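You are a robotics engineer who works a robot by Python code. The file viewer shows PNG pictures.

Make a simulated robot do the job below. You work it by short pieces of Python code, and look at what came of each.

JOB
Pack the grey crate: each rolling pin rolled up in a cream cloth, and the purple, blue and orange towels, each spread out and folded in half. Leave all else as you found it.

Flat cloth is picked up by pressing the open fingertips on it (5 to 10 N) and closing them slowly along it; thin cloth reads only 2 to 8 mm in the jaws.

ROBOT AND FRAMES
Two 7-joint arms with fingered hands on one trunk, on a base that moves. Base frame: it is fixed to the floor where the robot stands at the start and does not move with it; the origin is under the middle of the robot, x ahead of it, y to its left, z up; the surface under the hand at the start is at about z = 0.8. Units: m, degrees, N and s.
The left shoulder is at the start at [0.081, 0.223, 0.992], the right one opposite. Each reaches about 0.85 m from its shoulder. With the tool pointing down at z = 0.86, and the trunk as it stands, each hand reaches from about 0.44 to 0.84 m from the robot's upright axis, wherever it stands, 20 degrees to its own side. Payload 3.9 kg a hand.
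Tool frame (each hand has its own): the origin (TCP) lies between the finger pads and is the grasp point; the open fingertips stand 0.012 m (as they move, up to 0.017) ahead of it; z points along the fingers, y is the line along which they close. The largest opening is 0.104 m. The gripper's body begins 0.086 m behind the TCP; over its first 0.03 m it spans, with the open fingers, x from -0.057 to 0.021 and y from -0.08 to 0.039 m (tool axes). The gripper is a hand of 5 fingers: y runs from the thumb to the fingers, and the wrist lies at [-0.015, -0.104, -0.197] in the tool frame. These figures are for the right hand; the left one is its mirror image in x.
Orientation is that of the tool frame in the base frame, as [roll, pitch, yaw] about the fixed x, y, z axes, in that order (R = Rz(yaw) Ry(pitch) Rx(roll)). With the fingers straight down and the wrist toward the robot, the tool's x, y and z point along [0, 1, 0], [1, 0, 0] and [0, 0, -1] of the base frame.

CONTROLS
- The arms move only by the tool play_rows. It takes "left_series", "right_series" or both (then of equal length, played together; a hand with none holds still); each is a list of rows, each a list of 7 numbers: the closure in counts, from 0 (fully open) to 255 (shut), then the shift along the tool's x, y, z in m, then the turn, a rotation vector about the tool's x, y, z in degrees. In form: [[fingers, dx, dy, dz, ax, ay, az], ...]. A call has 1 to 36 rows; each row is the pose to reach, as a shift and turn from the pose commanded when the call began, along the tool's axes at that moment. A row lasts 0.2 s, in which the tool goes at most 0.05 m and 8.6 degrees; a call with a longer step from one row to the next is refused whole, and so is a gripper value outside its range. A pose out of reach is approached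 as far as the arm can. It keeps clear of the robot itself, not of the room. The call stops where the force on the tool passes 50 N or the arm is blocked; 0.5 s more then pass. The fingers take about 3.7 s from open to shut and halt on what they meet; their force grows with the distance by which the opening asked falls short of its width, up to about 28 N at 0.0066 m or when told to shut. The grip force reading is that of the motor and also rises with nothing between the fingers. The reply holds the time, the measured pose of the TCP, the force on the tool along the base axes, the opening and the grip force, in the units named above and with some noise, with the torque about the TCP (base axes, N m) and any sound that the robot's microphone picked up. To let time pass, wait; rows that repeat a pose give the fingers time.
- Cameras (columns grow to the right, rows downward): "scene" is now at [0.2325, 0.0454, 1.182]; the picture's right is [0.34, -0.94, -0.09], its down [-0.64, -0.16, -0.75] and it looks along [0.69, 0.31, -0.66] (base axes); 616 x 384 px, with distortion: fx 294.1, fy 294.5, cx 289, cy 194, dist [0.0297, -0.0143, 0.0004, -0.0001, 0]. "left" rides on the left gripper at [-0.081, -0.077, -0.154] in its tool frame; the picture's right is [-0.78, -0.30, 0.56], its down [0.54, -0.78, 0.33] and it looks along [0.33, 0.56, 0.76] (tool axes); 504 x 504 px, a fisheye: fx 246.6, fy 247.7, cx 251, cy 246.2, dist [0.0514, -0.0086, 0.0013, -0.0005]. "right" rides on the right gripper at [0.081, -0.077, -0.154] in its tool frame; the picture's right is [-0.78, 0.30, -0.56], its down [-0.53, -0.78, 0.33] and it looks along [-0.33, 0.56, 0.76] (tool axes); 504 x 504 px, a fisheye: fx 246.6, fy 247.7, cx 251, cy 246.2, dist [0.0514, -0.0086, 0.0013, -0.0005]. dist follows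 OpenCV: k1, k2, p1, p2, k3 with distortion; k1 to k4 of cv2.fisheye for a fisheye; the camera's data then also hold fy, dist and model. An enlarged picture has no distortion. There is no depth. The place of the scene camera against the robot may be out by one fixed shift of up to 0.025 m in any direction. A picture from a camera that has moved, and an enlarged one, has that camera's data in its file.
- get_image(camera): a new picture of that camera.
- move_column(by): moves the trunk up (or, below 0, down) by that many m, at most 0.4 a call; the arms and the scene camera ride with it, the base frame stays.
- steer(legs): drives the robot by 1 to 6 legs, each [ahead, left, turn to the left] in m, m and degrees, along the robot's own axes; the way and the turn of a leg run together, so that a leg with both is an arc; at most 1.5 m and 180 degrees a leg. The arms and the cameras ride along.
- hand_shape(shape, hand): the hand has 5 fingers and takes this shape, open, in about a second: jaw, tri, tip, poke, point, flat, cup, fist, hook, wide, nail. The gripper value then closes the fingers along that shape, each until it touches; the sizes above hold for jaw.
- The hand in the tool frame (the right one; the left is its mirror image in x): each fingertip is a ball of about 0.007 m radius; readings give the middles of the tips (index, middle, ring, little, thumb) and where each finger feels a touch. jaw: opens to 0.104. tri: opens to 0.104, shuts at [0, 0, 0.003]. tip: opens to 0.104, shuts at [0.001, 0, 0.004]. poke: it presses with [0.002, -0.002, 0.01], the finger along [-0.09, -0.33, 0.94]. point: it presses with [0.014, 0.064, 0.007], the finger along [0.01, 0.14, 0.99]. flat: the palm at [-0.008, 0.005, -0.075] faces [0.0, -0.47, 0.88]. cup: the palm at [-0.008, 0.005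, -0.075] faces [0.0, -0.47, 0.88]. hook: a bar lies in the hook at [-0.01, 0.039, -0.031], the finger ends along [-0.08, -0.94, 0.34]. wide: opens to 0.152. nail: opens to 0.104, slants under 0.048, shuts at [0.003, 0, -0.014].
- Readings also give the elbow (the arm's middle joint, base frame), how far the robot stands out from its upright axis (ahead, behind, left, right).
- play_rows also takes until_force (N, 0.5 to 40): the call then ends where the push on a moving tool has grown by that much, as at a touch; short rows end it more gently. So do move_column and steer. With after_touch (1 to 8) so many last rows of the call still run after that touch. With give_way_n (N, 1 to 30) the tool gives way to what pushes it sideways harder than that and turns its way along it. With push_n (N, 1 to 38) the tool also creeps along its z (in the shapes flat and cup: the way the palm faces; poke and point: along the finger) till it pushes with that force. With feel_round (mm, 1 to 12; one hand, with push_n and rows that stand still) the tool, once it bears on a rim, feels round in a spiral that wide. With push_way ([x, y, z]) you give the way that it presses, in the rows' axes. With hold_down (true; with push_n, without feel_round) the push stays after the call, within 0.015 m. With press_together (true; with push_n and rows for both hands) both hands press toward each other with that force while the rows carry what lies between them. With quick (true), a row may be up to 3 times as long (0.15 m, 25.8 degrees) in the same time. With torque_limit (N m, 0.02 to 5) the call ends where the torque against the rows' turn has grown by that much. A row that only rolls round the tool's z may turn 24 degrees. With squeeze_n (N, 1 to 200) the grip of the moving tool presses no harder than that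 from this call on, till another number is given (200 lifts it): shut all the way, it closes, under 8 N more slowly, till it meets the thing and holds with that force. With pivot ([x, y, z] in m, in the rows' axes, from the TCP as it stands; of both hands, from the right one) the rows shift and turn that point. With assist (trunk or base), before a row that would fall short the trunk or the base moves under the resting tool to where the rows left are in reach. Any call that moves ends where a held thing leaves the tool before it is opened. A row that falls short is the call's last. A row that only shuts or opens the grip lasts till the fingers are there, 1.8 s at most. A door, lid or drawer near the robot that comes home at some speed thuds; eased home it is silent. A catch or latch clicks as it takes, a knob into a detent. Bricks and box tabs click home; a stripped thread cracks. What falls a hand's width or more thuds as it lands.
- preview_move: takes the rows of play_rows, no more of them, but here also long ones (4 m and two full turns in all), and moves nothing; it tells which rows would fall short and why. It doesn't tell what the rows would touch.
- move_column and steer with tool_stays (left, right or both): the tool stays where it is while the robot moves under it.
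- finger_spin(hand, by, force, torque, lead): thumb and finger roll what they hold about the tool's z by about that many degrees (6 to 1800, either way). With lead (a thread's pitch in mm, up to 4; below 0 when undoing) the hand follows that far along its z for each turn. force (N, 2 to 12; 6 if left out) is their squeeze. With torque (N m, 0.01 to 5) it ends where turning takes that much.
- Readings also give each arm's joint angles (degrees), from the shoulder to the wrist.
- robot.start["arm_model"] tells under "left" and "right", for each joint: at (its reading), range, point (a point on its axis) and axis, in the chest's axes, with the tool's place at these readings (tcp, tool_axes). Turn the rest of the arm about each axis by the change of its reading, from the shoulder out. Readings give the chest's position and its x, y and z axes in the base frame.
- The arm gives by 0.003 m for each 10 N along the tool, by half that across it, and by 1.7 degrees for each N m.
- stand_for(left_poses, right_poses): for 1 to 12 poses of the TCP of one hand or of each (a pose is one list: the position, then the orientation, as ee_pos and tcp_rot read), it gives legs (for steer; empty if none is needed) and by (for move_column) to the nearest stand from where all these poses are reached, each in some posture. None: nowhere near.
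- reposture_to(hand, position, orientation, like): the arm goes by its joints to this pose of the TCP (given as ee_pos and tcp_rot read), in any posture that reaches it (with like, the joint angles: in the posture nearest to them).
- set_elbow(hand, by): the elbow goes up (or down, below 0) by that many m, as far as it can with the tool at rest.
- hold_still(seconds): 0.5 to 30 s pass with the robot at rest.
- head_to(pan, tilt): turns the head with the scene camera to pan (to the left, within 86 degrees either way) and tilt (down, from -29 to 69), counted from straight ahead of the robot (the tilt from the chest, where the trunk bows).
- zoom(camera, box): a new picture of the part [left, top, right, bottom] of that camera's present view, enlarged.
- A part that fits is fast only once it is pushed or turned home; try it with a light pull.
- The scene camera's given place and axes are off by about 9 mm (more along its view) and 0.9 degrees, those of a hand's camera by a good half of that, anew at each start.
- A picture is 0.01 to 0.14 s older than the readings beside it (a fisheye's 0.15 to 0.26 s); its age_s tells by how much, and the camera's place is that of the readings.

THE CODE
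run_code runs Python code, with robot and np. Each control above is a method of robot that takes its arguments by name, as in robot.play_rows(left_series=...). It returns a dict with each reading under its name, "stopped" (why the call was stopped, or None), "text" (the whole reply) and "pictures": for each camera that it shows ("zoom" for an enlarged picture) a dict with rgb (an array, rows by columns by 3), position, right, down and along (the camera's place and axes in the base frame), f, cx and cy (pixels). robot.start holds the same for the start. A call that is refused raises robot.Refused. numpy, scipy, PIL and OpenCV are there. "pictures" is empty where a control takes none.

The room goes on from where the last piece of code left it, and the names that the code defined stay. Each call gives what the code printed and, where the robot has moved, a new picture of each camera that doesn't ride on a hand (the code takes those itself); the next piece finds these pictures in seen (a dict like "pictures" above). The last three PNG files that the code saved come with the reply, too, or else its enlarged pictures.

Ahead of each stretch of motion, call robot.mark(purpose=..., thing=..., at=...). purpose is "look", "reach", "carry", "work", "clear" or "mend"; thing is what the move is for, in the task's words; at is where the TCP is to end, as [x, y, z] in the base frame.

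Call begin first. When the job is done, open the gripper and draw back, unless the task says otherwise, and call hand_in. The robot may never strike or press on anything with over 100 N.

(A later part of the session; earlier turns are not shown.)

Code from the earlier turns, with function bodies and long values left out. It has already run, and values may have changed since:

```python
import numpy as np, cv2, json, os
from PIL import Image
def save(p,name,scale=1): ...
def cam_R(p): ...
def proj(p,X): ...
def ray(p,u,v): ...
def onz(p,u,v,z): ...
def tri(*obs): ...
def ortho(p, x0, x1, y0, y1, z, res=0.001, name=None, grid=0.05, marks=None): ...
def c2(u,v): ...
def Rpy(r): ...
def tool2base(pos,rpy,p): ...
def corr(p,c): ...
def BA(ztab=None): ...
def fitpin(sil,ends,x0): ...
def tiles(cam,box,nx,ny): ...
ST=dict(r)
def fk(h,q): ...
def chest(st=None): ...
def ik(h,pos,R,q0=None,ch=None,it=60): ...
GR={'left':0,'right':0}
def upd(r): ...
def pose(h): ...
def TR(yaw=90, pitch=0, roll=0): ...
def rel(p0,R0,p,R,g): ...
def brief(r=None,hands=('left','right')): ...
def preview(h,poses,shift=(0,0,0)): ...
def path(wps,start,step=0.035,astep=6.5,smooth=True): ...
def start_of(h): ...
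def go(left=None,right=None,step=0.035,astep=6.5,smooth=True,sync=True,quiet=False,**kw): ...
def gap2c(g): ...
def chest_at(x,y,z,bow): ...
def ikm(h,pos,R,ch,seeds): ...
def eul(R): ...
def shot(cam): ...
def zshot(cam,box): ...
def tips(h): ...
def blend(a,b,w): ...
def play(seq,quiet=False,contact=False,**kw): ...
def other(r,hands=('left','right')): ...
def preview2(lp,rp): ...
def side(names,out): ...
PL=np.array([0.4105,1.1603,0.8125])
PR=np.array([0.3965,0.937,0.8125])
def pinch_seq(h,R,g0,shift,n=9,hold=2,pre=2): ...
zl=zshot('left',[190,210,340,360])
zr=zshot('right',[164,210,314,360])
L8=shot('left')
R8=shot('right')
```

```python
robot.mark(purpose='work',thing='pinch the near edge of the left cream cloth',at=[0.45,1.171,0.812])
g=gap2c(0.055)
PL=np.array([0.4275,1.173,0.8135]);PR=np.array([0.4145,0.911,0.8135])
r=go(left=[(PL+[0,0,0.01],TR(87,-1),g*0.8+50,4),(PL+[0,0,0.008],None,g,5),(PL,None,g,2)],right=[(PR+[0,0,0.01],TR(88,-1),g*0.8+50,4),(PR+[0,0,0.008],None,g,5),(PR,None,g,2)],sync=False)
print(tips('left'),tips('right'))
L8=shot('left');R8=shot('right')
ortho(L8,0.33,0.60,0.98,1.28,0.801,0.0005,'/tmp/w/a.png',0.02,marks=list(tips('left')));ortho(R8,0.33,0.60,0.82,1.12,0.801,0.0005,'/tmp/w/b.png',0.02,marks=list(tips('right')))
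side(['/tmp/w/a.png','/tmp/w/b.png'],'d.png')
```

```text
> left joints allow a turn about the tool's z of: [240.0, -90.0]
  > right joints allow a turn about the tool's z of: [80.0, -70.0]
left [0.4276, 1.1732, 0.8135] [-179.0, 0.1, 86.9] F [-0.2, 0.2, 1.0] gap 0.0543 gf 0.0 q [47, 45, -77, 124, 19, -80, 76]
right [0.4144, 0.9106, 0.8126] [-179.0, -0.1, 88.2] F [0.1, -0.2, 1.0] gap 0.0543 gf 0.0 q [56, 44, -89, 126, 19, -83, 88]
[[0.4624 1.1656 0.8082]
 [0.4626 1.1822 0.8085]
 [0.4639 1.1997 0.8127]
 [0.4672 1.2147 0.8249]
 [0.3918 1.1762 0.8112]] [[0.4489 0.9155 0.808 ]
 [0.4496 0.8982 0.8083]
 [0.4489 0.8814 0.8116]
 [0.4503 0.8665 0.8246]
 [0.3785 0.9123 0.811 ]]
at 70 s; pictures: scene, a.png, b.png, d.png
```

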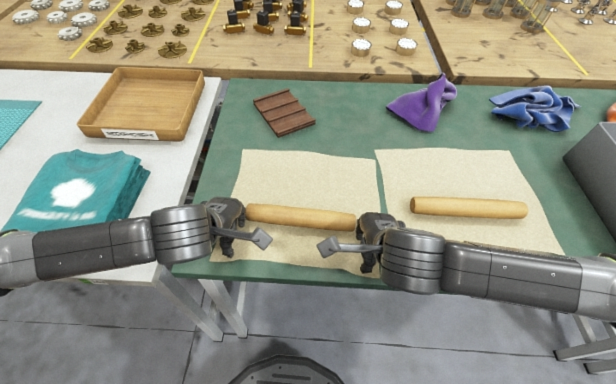

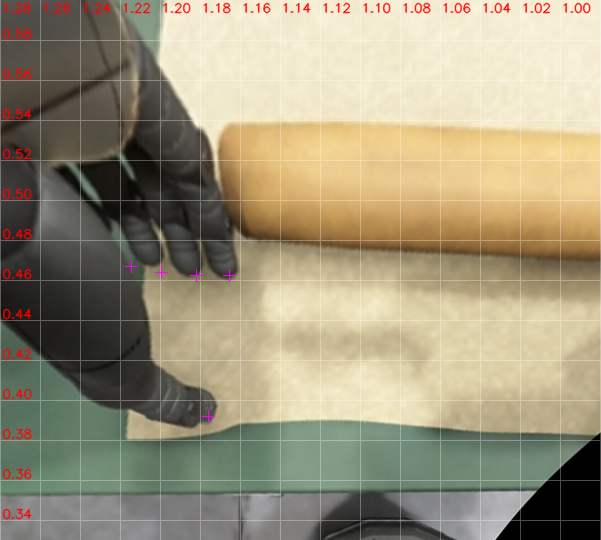

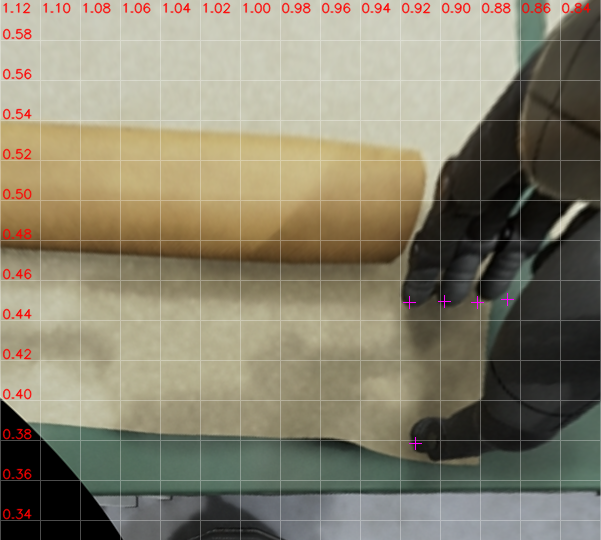

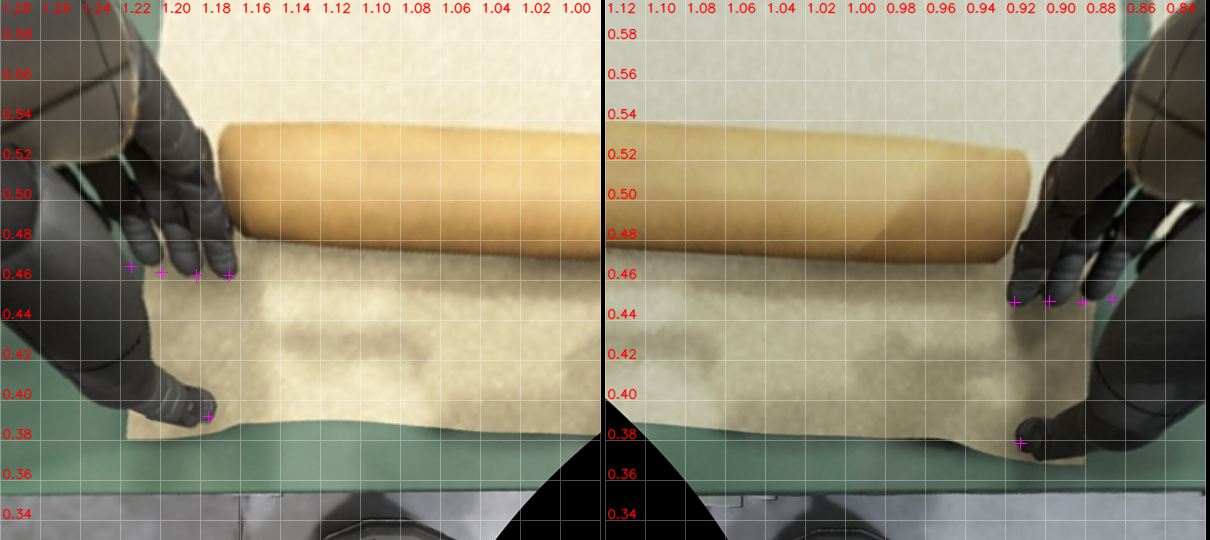

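```python
def pinch_seq(h,R,g0,g1,shift,n=9,hold=0,pre=3):
    p0,R0,_=start_of(h);d=R[:,1].copy();d[2]=0;d/=np.linalg.norm(d)
    s=[(p0,blend(R0,R,min(1,(i+1)/max(pre-1,1))),GR[h]) for i in range(pre)]
    for i in range(1,n+1):
        s.append((p0+d*shift*i/n,R,gap2c(g0+(g1-g0)*i/n)))
    return s+[s[-1]]*hold
def hz(out='c.png',b=(170,190,360,380)):
    zl=zshot('left',list(b));zr=zshot('right',[504-b[2],b[1],504-b[0],b[3]]);save(zl,'/tmp/w/a.png',1.3);save(zr,'/tmp/w/b.png',1.3);side(['/tmp/w/a.png','/tmp/w/b.png'],out)
    return zl,zr
os.chdir('/workdir/runs/start0')
r=play({'left':pinch_seq('left',TR(87,0.5),0.055,0.023,0.014,8),'right':pinch_seq('right',TR(88,0.5),0.055,0.023,0.014,8)},push_n=7,squeeze_n=12)
print(tips('left'),tips('right'))
hz()
```

```text
> right_touch: [[0.0093, 0.0119, 0.0094], -, -, -, -]
  > left joints allow a turn about the tool's z of: [240.0, -90.0]
  > right joints allow a turn about the tool's z of: [90.0, -70.0]
left [0.442, 1.1714, 0.8111] [179.4, 0.2, 86.8] F [0.9, -0.9, 5.9] gap 0.0168 gf 2.2 q [47, 44, -77, 122, 18, -78, 75]
right [0.4287, 0.9107, 0.8103] [179.3, 0.1, 88.0] F [0.7, 0.1, 5.6] gap 0.0196 gf 3.7 q [56, 44, -89, 124, 18, -82, 87]
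   off left [ 0.0004 -0.001  -0.0024]
   off right [ 0.0003  0.0005 -0.0025]
[[0.4524 1.1661 0.8081]
 [0.4569 1.1806 0.8082]
 [0.4546 1.1986 0.8109]
 [0.4583 1.2135 0.8231]
 [0.433  1.1709 0.8097]] [[0.4399 0.9162 0.8081]
 [0.4426 0.8989 0.8079]
 [0.441  0.8837 0.8106]
 [0.4422 0.8682 0.8232]
 [0.4214 0.9125 0.8095]]
at 73 s; pictures: scene, a.png, b.png, c.png
```

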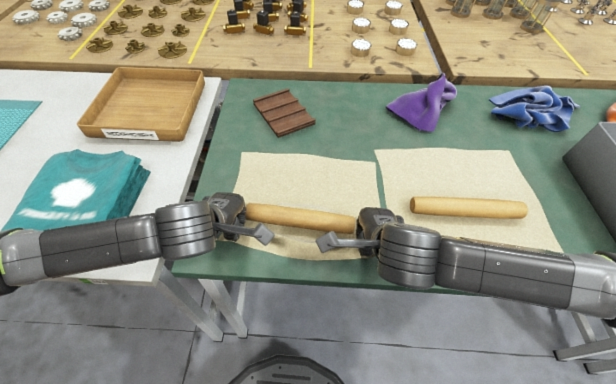

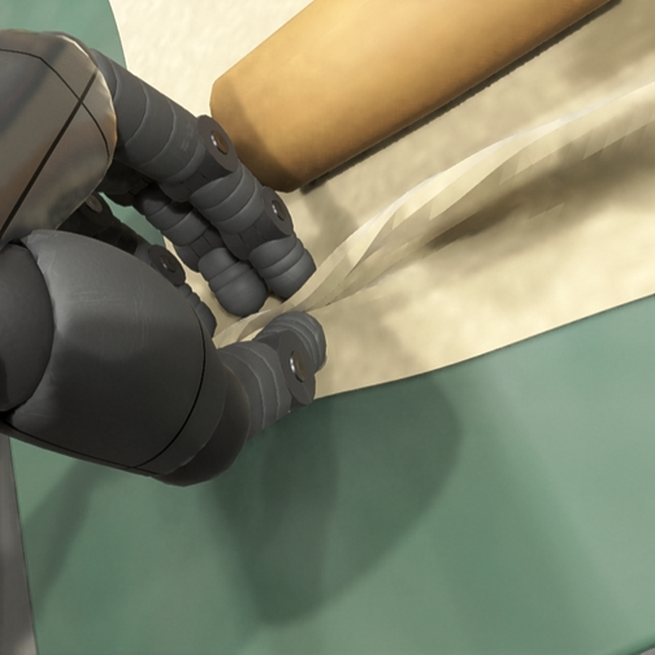

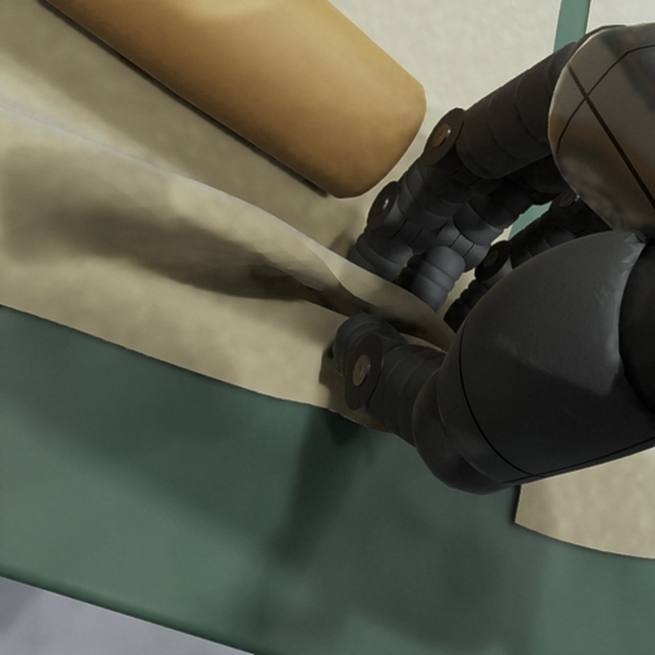

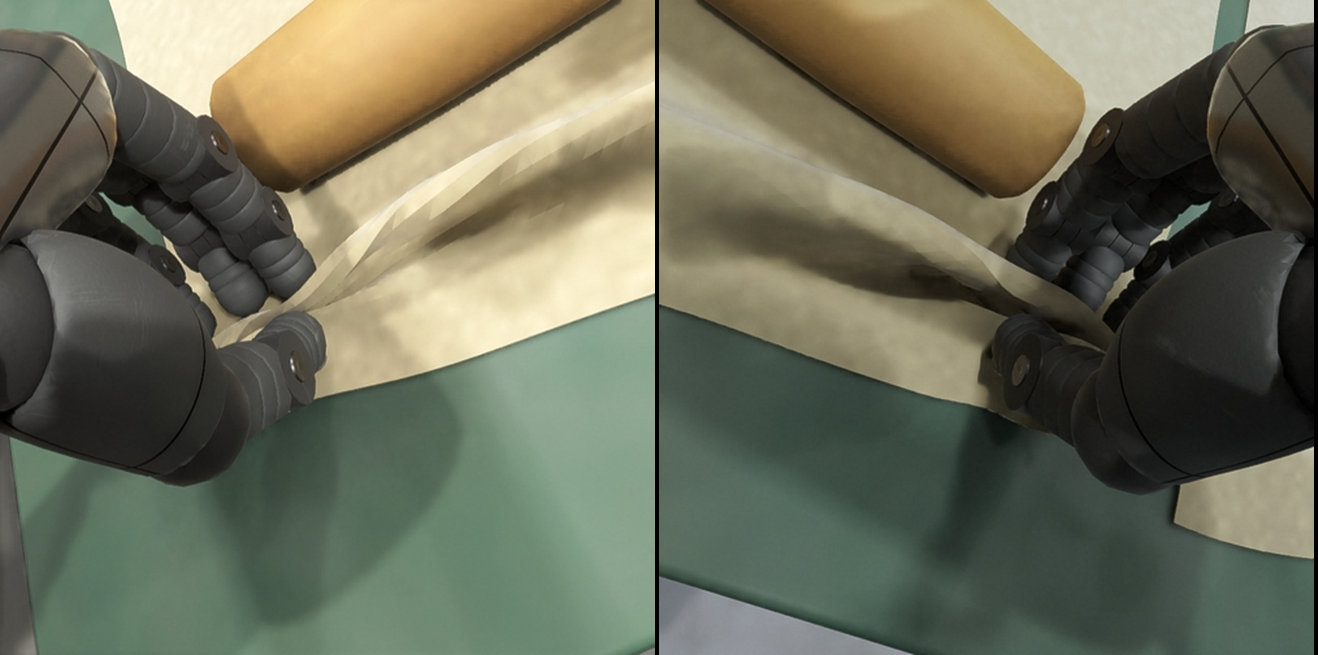

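```python
r=play({'left':pinch_seq('left',TR(87,0.5),0.023,0.0,0.003,5,2,0),'right':pinch_seq('right',TR(88,0.5),0.023,0.0,0.003,5,2,0)},squeeze_n=12,contact=True)
print(ST['left_fingertips'],ST['right_fingertips'])
hz('/tmp/w/c.png')
pl=pose('left')[0];pr=pose('right')[0]
r=go(left=[(pl+[0,0,0.025],None,255,4)],right=[(pr+[0,0,0.025],None,255,4)])
print(ST['left_fingertips'],ST['right_fingertips'])
hz('/tmp/w/d.png');Image.open('/tmp/w/c.png').save('c.png');Image.open('/tmp/w/d.png').save('d.png');save(shot('right'),'r.png',2)
```

```text
> left_mean force: [-0.81, -0.15, 6.76]
  > right_mean force: [-0.62, -0.56, 5.85]
  > right_touch: [[0.01, 0.0093, 0.0108], -, -, -, -]
  > left joints allow a turn about the tool's z of: [240.0, -100.0]
  > right joints allow a turn about the tool's z of: [90.0, -70.0]
left [0.4442, 1.1712, 0.8109] [179.4, 0.1, 86.8] F [-0.6, 0.3, 6.9] gap 0.0095 gf 11.9 q [47, 44, -77, 122, 18, -78, 75]
right [0.4308, 0.9105, 0.8108] [179.3, 0.1, 88.0] F [-1.0, -0.9, 6.6] gap 0.0098 gf 12.3 q [56, 44, -88, 123, 18, -82, 87]
[[-0.0067, 0.0094, 0.0025], [0.0118, 0.0094, 0.0031], [0.0277, 0.0065, 0.0001], [0.0423, 0.0086, -0.0123], [-0.0015, -0.0049, 0.0011]] [[0.0059, 0.0093, 0.0032], [-0.0118, 0.01, 0.0025], [-0.028, 0.0076, -0.0003], [-0.0426, 0.0099, -0.0113], [0.0007, -0.0044, -0.0003]]
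  > left joints allow a turn about the tool's z of: [240.0, -40.0]
  > right joints allow a turn about the tool's z of: [80.0, -250.0]
left [0.4432, 1.1721, 0.8324] [179.8, -0.1, 86.9] F [0.1, -0.1, -0.2] gap 0.0036 gf 11.9 q [49, 45, -75, 124, 21, -82, 74]
right [0.4304, 0.91, 0.8335] [179.7, 0.3, 88.0] F [0.0, 0.3, -0.2] gap 0.0092 gf 11.6 q [58, 44, -86, 126, 21, -84, 86]
   off left [-0.001   0.0009 -0.0035]
   off right [-0.0004 -0.0005 -0.0023]
[[-0.006, 0.0103, 0.0037], [0.0118, 0.0094, 0.0031], [0.0279, 0.0046, 0.0017], [0.0426, 0.0068, -0.0118], [-0.0013, -0.0039, 0.0013]] [[0.0062, 0.0091, 0.0031], [-0.0107, 0.0094, 0.0025], [-0.028, 0.0076, -0.0003], [-0.0426, 0.0099, -0.0113], [0.0017, -0.0038, -0.0001]]
at 77 s; pictures: scene, c.png, d.png, r.png
```

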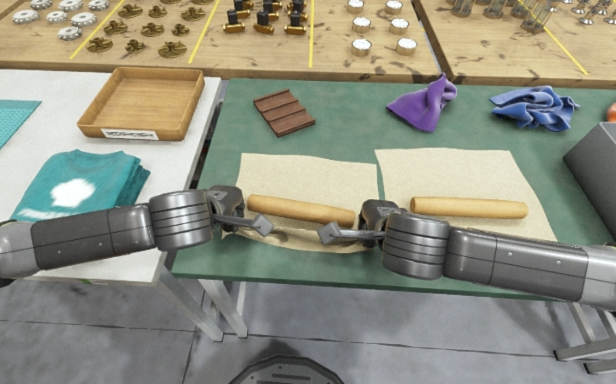

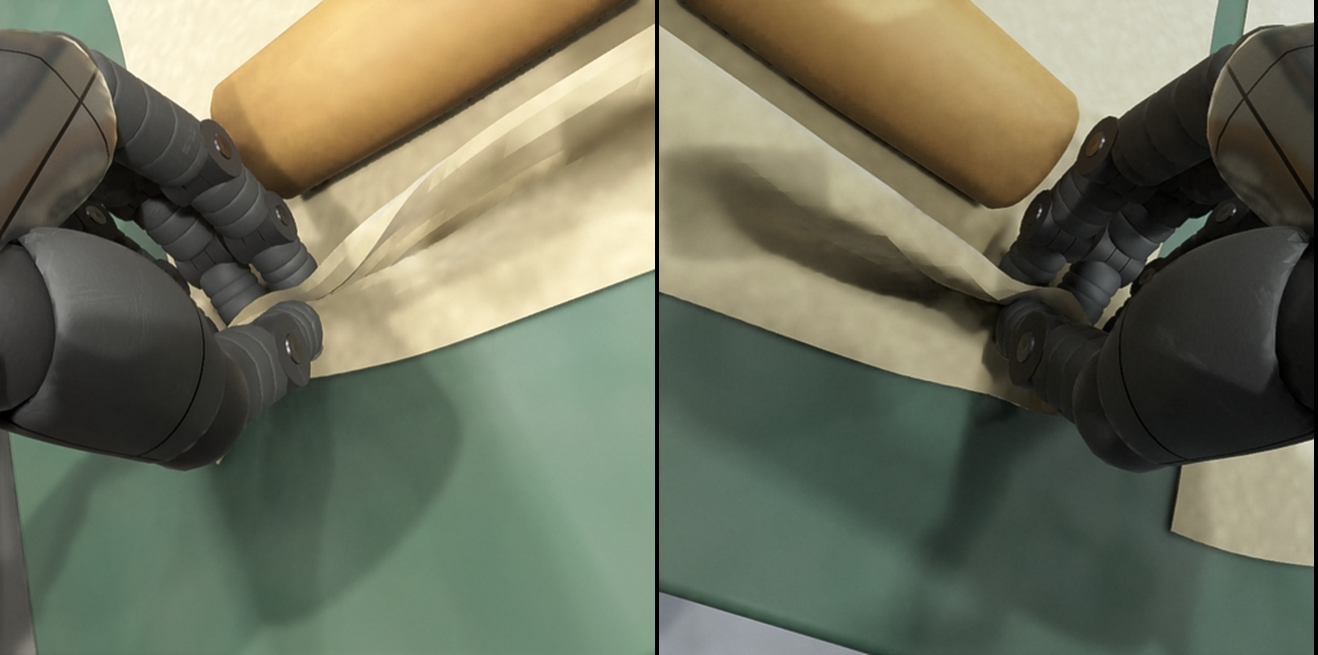

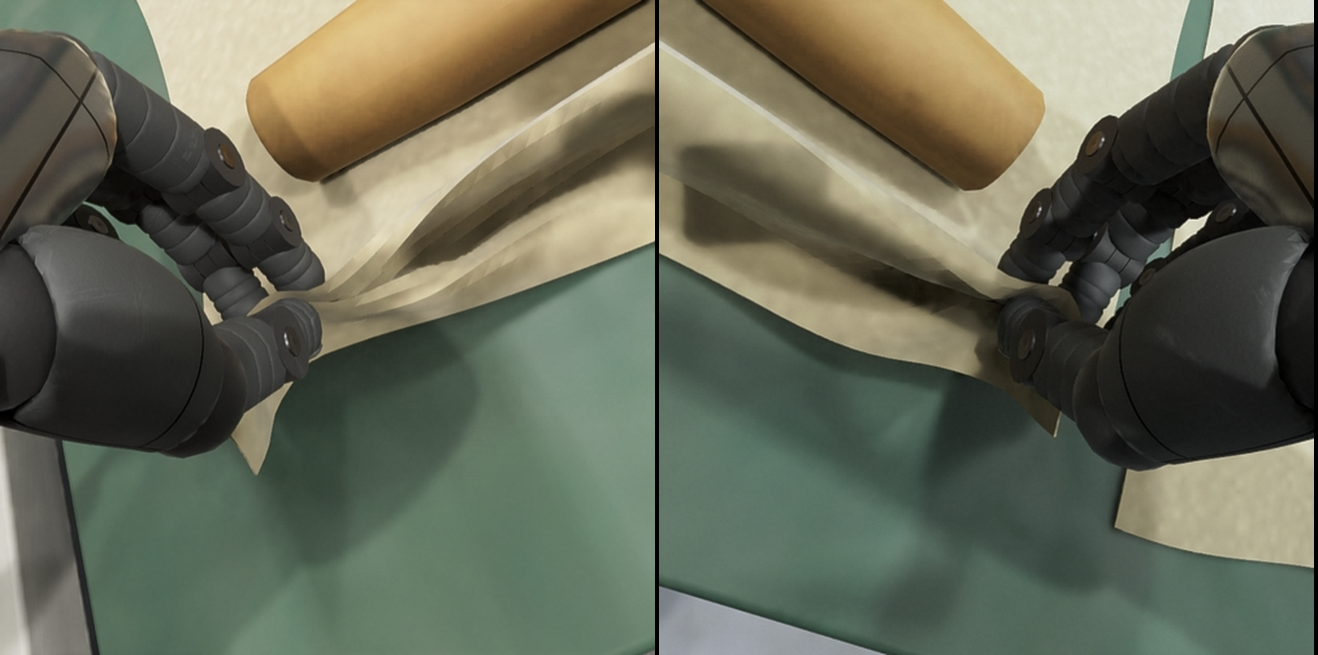

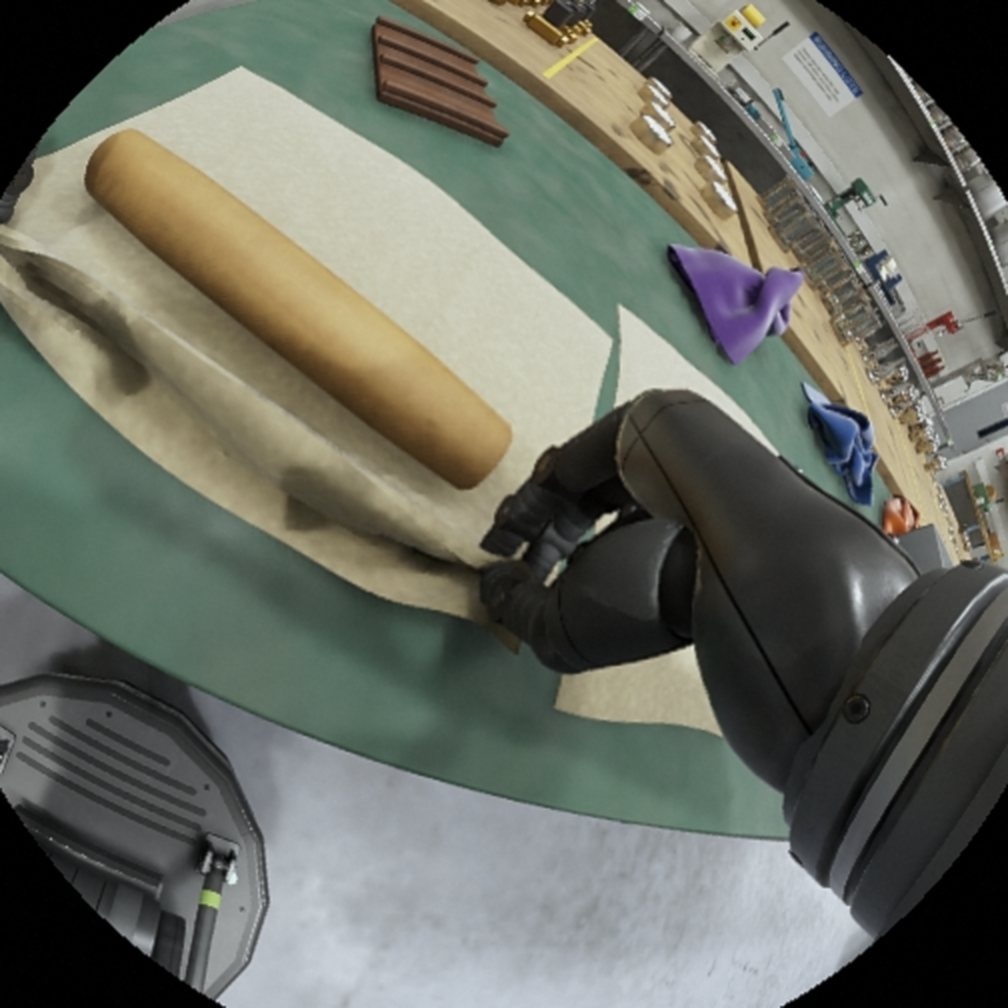

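```python
S9=shot('scene');R9=shot('right');L9=shot('left')
ortho(S9,0.33,0.75,0.80,1.30,0.822,0.0008,'/tmp/w/a.png',0.02);ortho(R9,0.33,0.75,0.80,1.30,0.822,0.0008,'/tmp/w/b.png',0.02)
side(['/tmp/w/a.png','/tmp/w/b.png'],'d.png')
print(preview2([((0.5,1.17,0.87),TR(87,-20)),((0.6,1.165,0.84),TR(87,-45))],[((0.49,0.91,0.87),TR(88,-20)),((0.59,0.905,0.84),TR(88,-45))]))
```

```text
every row is in reach
left fingertips at the last pose, as now bent (base frame): [[0.603, 1.159, 0.83], [0.604, 1.176, 0.831], [0.604, 1.193, 0.836], [0.615, 1.208, 0.844], [0.597, 1.165, 0.841]]
right fingertips at the last pose, as now bent (base frame): [[0.595, 0.911, 0.83], [0.594, 0.894, 0.831], [0.594, 0.877, 0.834], [0.604, 0.861, 0.84], [0.588, 0.906, 0.841]]
at 77 s; pictures: scene, a.png, b.png, d.png
```

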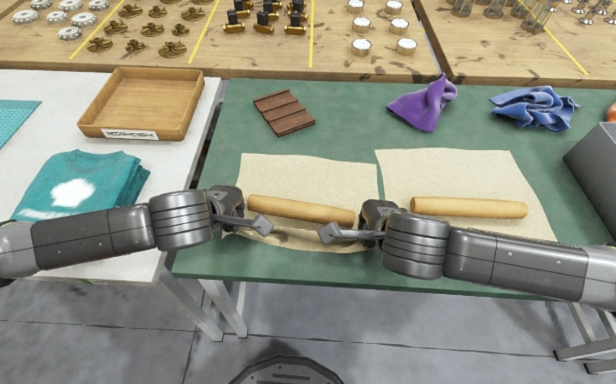

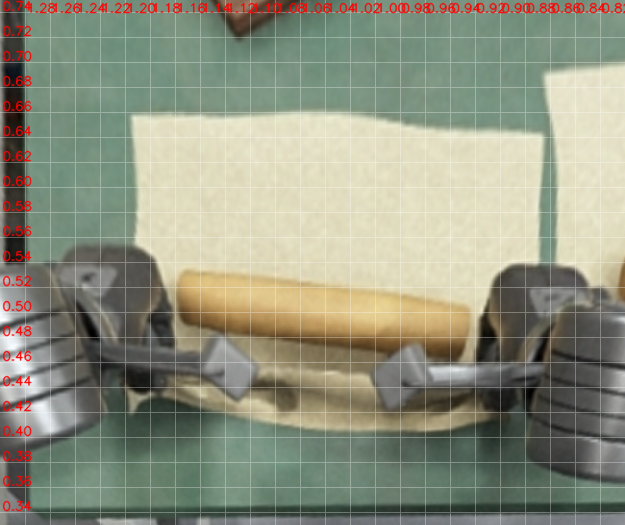

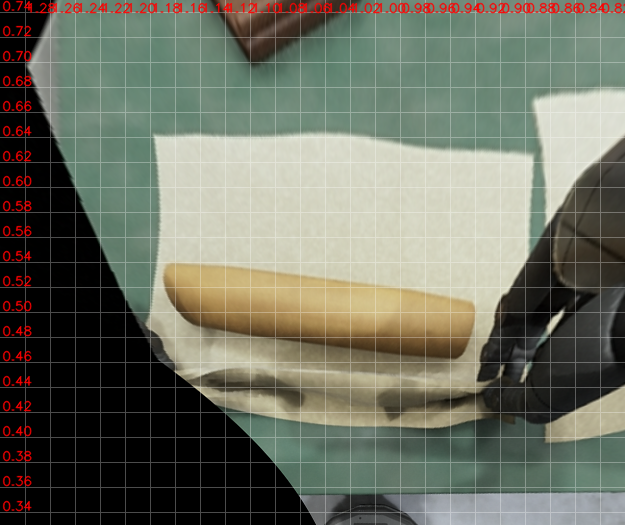

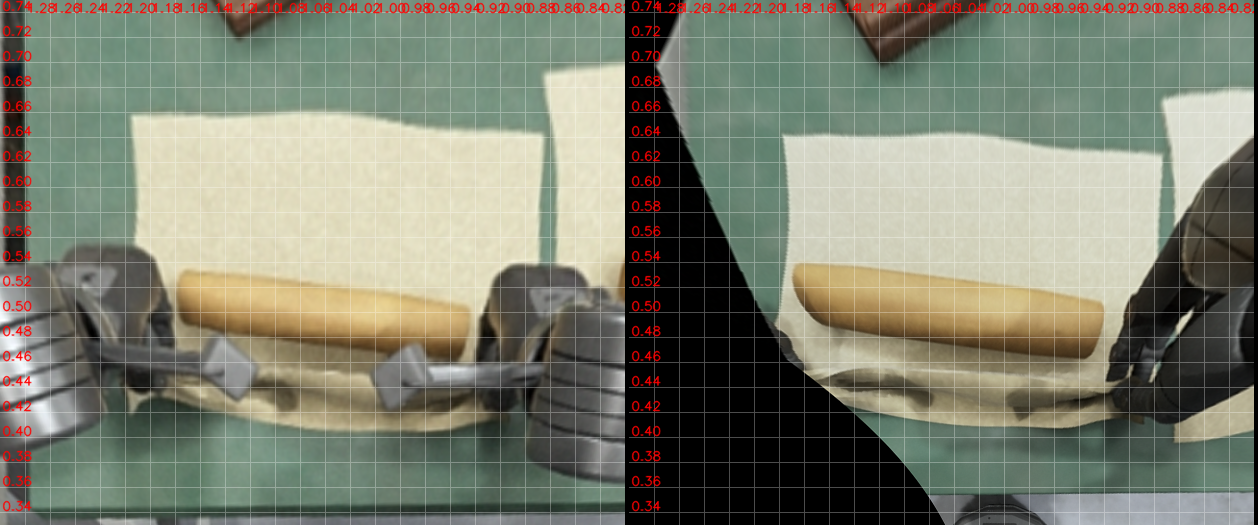

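```python
robot.mark(purpose='work',thing='draw the cloth edge over the rolling pin',at=[0.60,1.168,0.84])
def both(pts,yl,yr,dx=0.0065,yawl=87,yawr=88,g=None,**kw):
    # pts: (x,z,pitch,rows)
    return go(left=[((x+dx,yl,z),TR(yawl,p),g,n) for x,z,p,n in pts],right=[((x-dx,yr,z),TR(yawr,p),g,n) for x,z,p,n in pts],sync=False,**kw)
r=both([(0.458,0.852,-6,3),(0.50,0.866,-16,4),(0.55,0.862,-30,5)],1.171,0.908)
S9=shot('scene');R9=shot('right');L9=shot('left')
save(zshot('scene',[200,130,420,268]),'s.png',2);save(L9,'l.png',2);save(R9,'r.png',2)
```

```text
> left joints allow a turn about the tool's z of: [80.0, -90.0]
  > right joints allow a turn about the tool's z of: [90.0, -90.0]
left [0.5571, 1.1716, 0.8608] [-150.1, -0.2, 87.1] F [-0.3, 0.2, -0.6] gap 0.0034 gf 12.4 q [67, 26, -68, 76, 61, -89, 42]
right [0.5433, 0.9077, 0.861] [-150.3, 0.0, 88.1] F [-0.4, 0.4, -0.4] gap 0.009 gf 12.0 q [71, 29, -77, 80, 66, -85, 51]
at 80 s; pictures: scene, s.png, l.png, r.png
```

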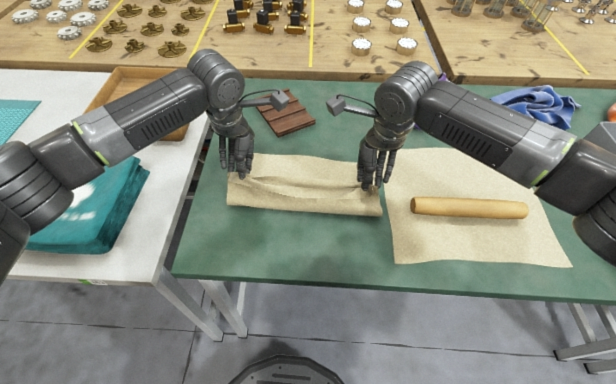

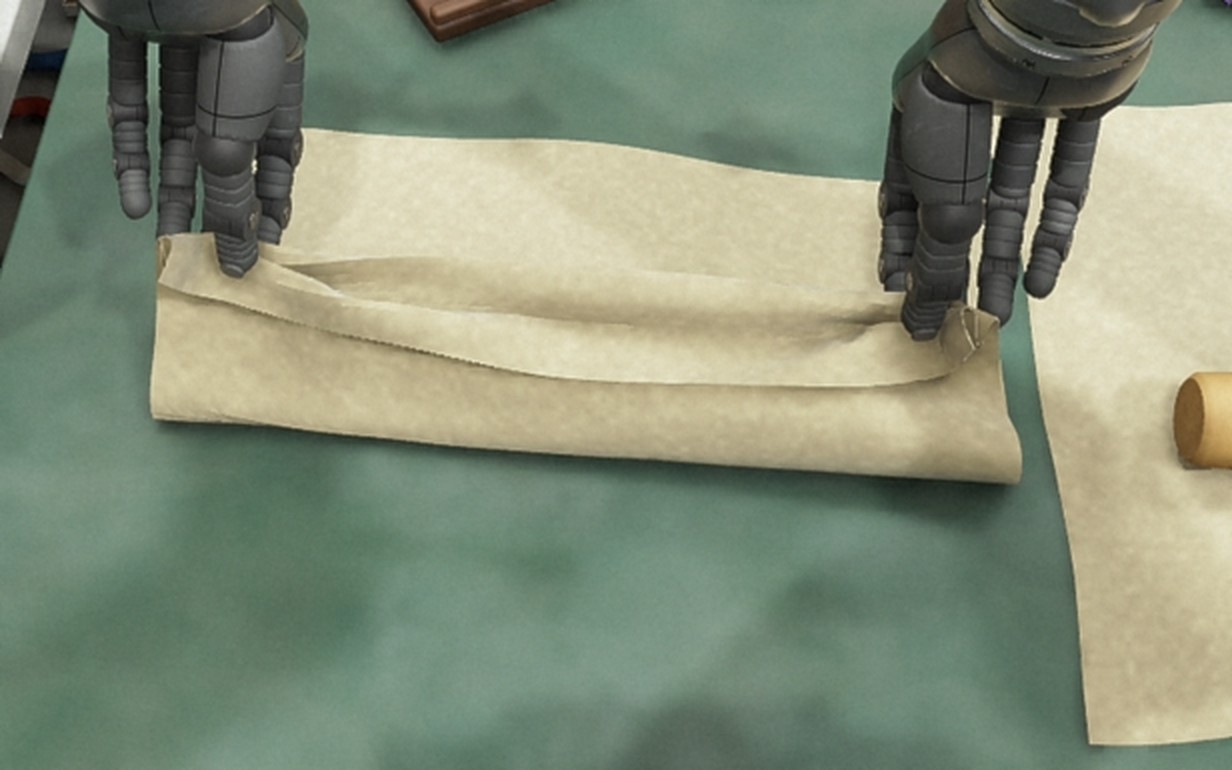

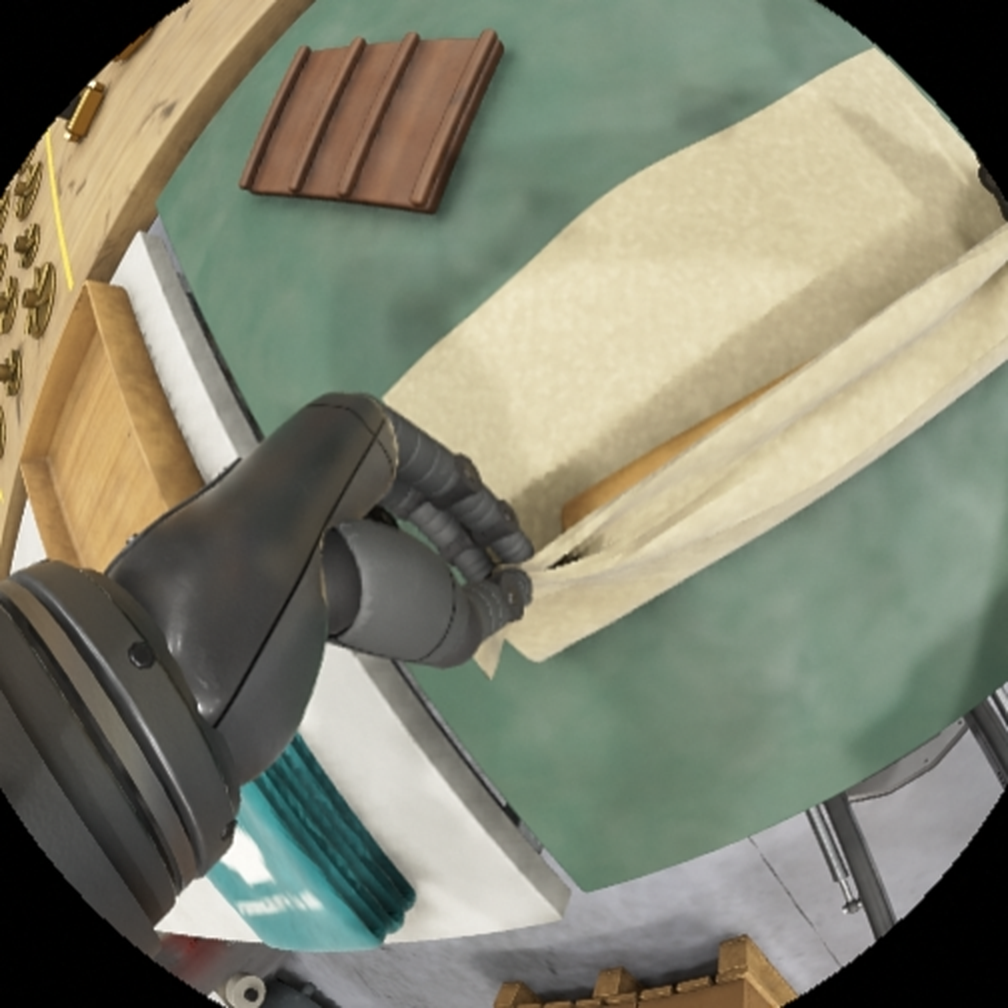

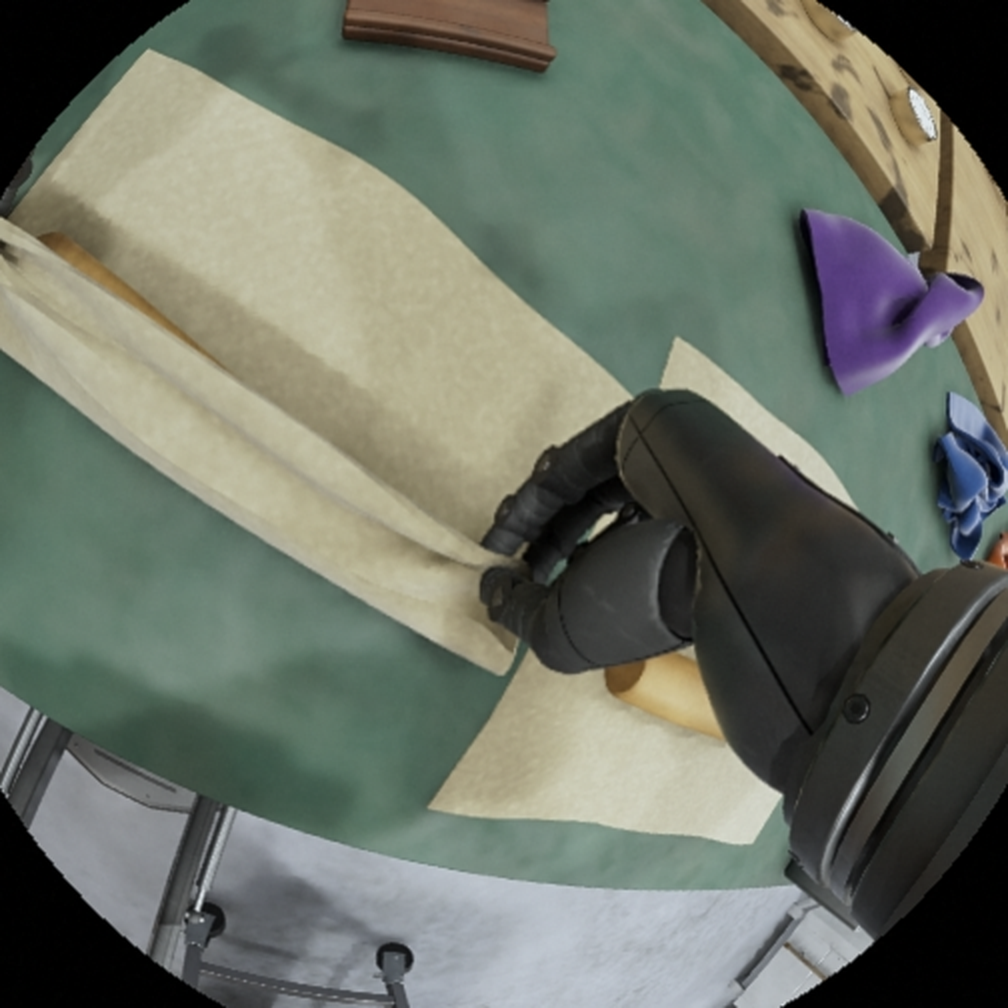

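```python
def sil_x(p,u,v,zc,R,side_):
    # x of a cylinder axis (along y, height zc) whose silhouette passes through pixel u,v ; side_=+1: near silhouette
    w=ray(p,u,v);o=p['position'];n=np.array([-w[2],0,w[0]]);n/=np.linalg.norm(n)
    # (c-o).n = side_*R
    x=o[0]+(side_*R-(zc-o[2])*n[2])/n[0]
    t=((x-o[0])*w[0]+(zc-o[2])*w[2])/(w[0]**2+w[2]**2)
    return round(x,4),round(o[1]+t*w[1],4)
zs=zshot('scene',[200,130,420,268])
for u,v in((300,432),(600,458),(880,477)): print(sil_x(zs,*c2(u,v),0.8225,0.0222,1))
print('pin far side',sil_x(L9,*c2(600,483),0.8225,0.02,-1),sil_x(L9,*c2(760,387),0.8225,0.0205,-1),sil_x(R9,*c2(120,282),0.8225,0.02,-1))
print('far edge',onz(zs,*c2(320,130),0.801),onz(zs,*c2(560,140),0.801),onz(zs,*c2(860,180),0.801))
```

```text
(np.float64(0.5248), np.float64(1.1446))
(np.float64(0.521), np.float64(1.0257))
(np.float64(0.5199), np.float64(0.917))
pin far side (np.float64(0.55), np.float64(1.1274)) (np.float64(0.542), np.float64(1.0499)) (np.float64(0.5475), np.float64(1.1023))
far edge [0.67803863 1.16104075 0.801     ] [0.67939913 1.05014    0.801     ] [0.66421482 0.91415548 0.801     ]
at 80 s; pictures: 133_zoom.png
```

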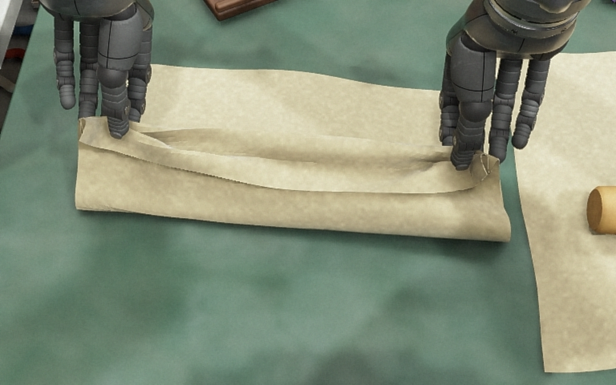

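```python
r=both([(0.574,0.855,-30,3),(0.587,0.840,-30,3),(0.586,0.825,-28,3)],1.171,0.907,dx=0.0075)
S9=shot('scene');R9=shot('right');L9=shot('left')
save(zshot('scene',[200,120,420,258]),'s.png',2);save(L9,'l.png',2);save(R9,'r.png',2)
```

```text
> left joints allow a turn about the tool's z of: [60.0, -70.0]
  > right joints allow a turn about the tool's z of: [70.0, -70.0]
left [0.5931, 1.1717, 0.8251] [-152.0, 0.1, 87.1] F [0.6, -0.6, -0.5] gap 0.0034 gf 12.0 q [66, 21, -68, 63, 58, -82, 36]
right [0.5791, 0.9071, 0.8248] [-151.6, -0.2, 88.0] F [-0.2, 0.8, -0.1] gap 0.009 gf 11.8 q [70, 24, -79, 68, 65, -78, 45]
at 83 s; pictures: scene, s.png, l.png, r.png
```

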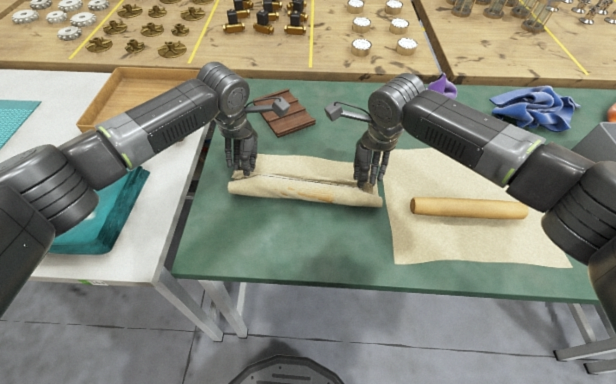

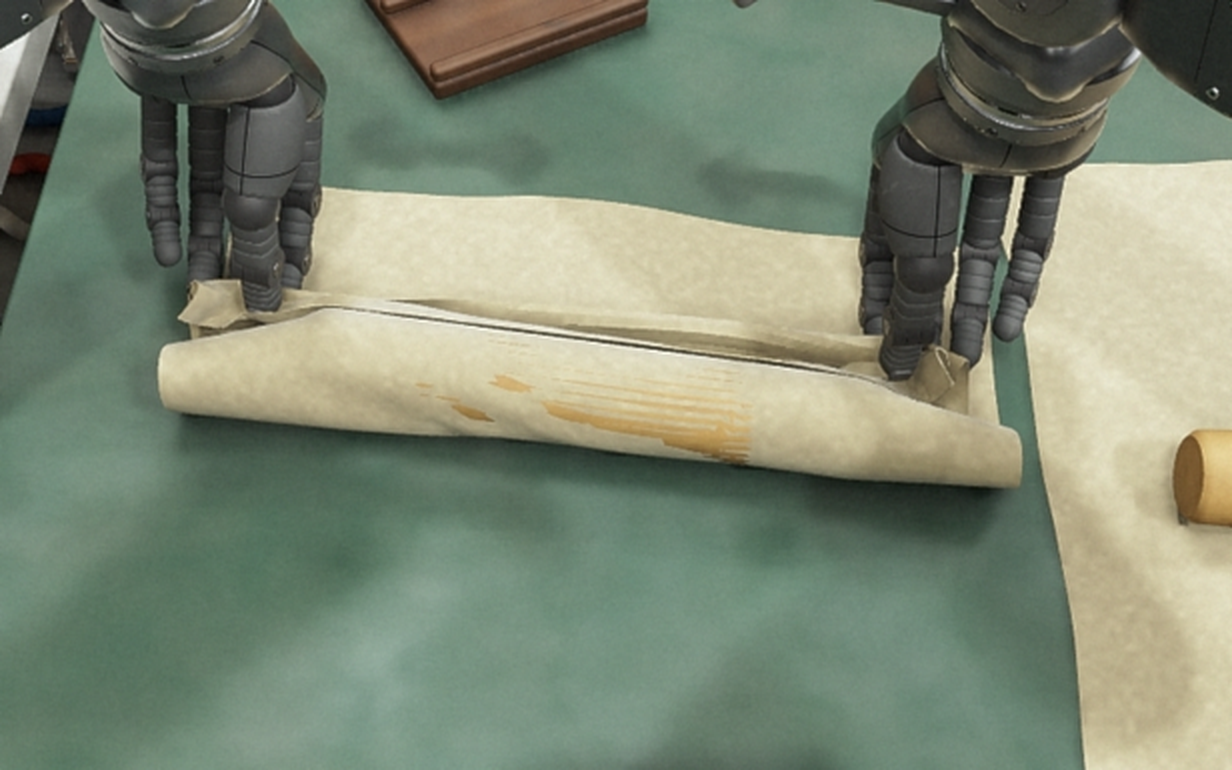

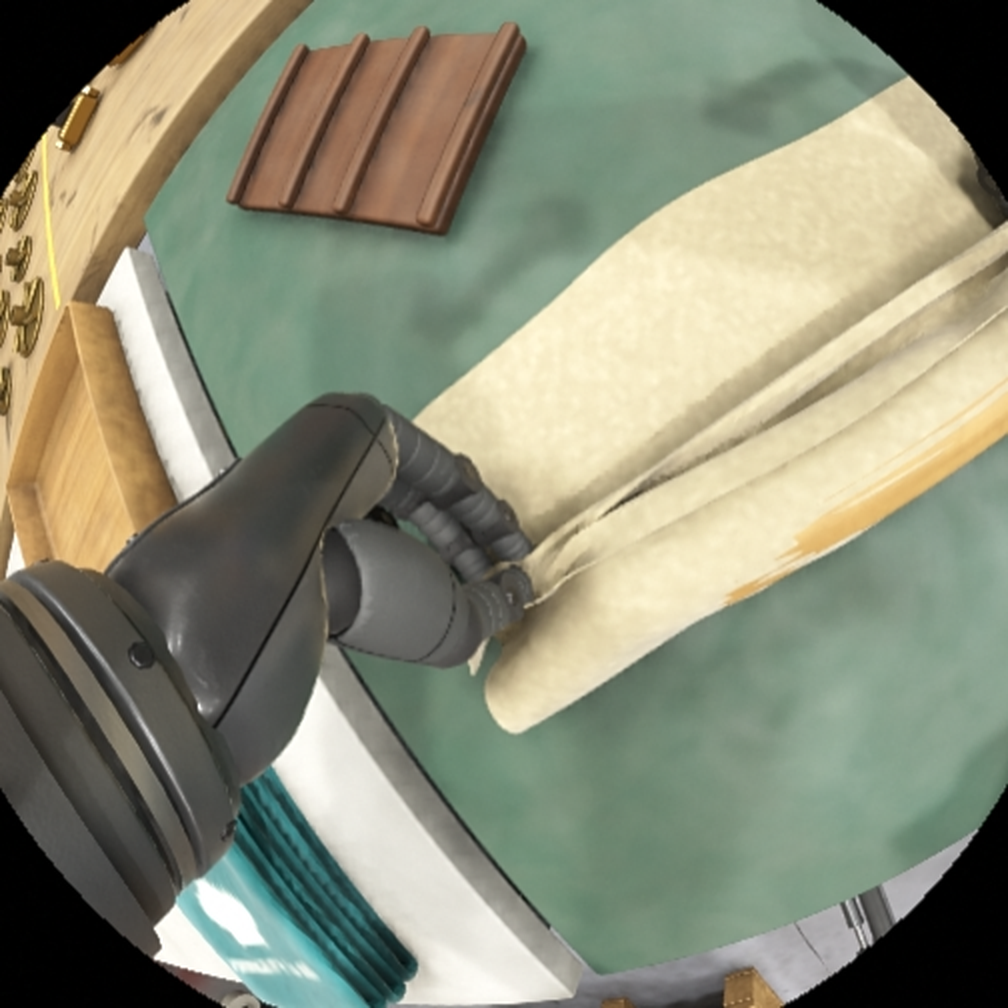

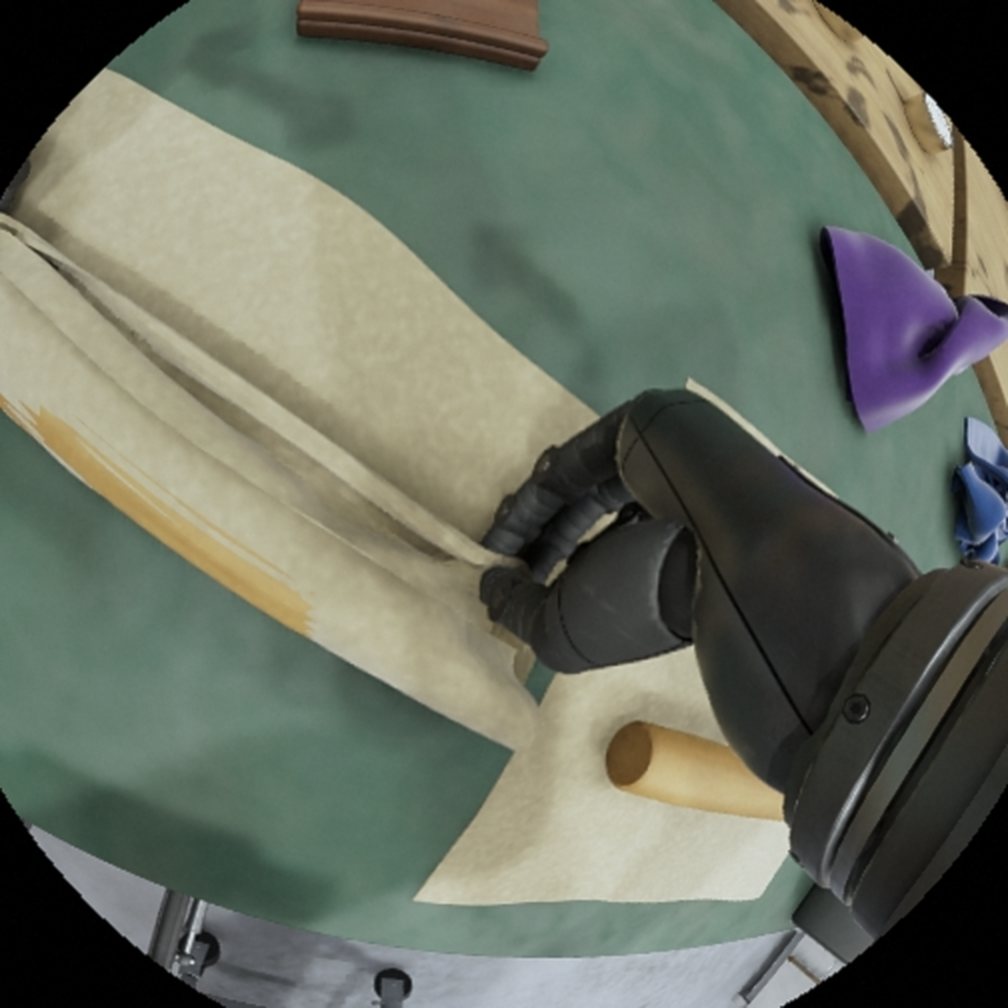

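```python
robot.mark(purpose='clear',thing='edge of the left cream cloth',at=[0.60,1.20,0.89])
g=gap2c(0.026)
r=go(left=[((0.593,1.1717,0.826),None,g,5),((0.606,1.176,0.855),TR(87,-26),g,3),((0.60,1.20,0.89),TR(87,-14),g,3)],right=[((0.579,0.907,0.826),None,g,5),((0.592,0.903,0.855),TR(88,-26),g,3),((0.585,0.88,0.89),TR(88,-14),g,3)],sync=False,squeeze_n=200)
S9=shot('scene');R9=shot('right');L9=shot('left')
zs=zshot('scene',[200,120,420,258]);save(zs,'s.png',2);save(L9,'l.png',2);save(R9,'r.png',2)
```

```text
> left joints allow a turn about the tool's z of: [90.0, -100.0]
  > right joints allow a turn about the tool's z of: [100.0, -100.0]
left [0.5997, 1.2005, 0.89] [-166.2, 0.2, 87.0] F [0.2, 0.5, -0.3] gap 0.0255 gf 0.2 q [68, 32, -67, 84, 53, -80, 44]
right [0.5847, 0.8799, 0.8896] [-166.1, 0.1, 87.9] F [0.0, 0.0, -0.1] gap 0.0274 gf 0.0 q [73, 35, -77, 88, 56, -78, 54]
at 87 s; pictures: scene, s.png, l.png, r.png
```

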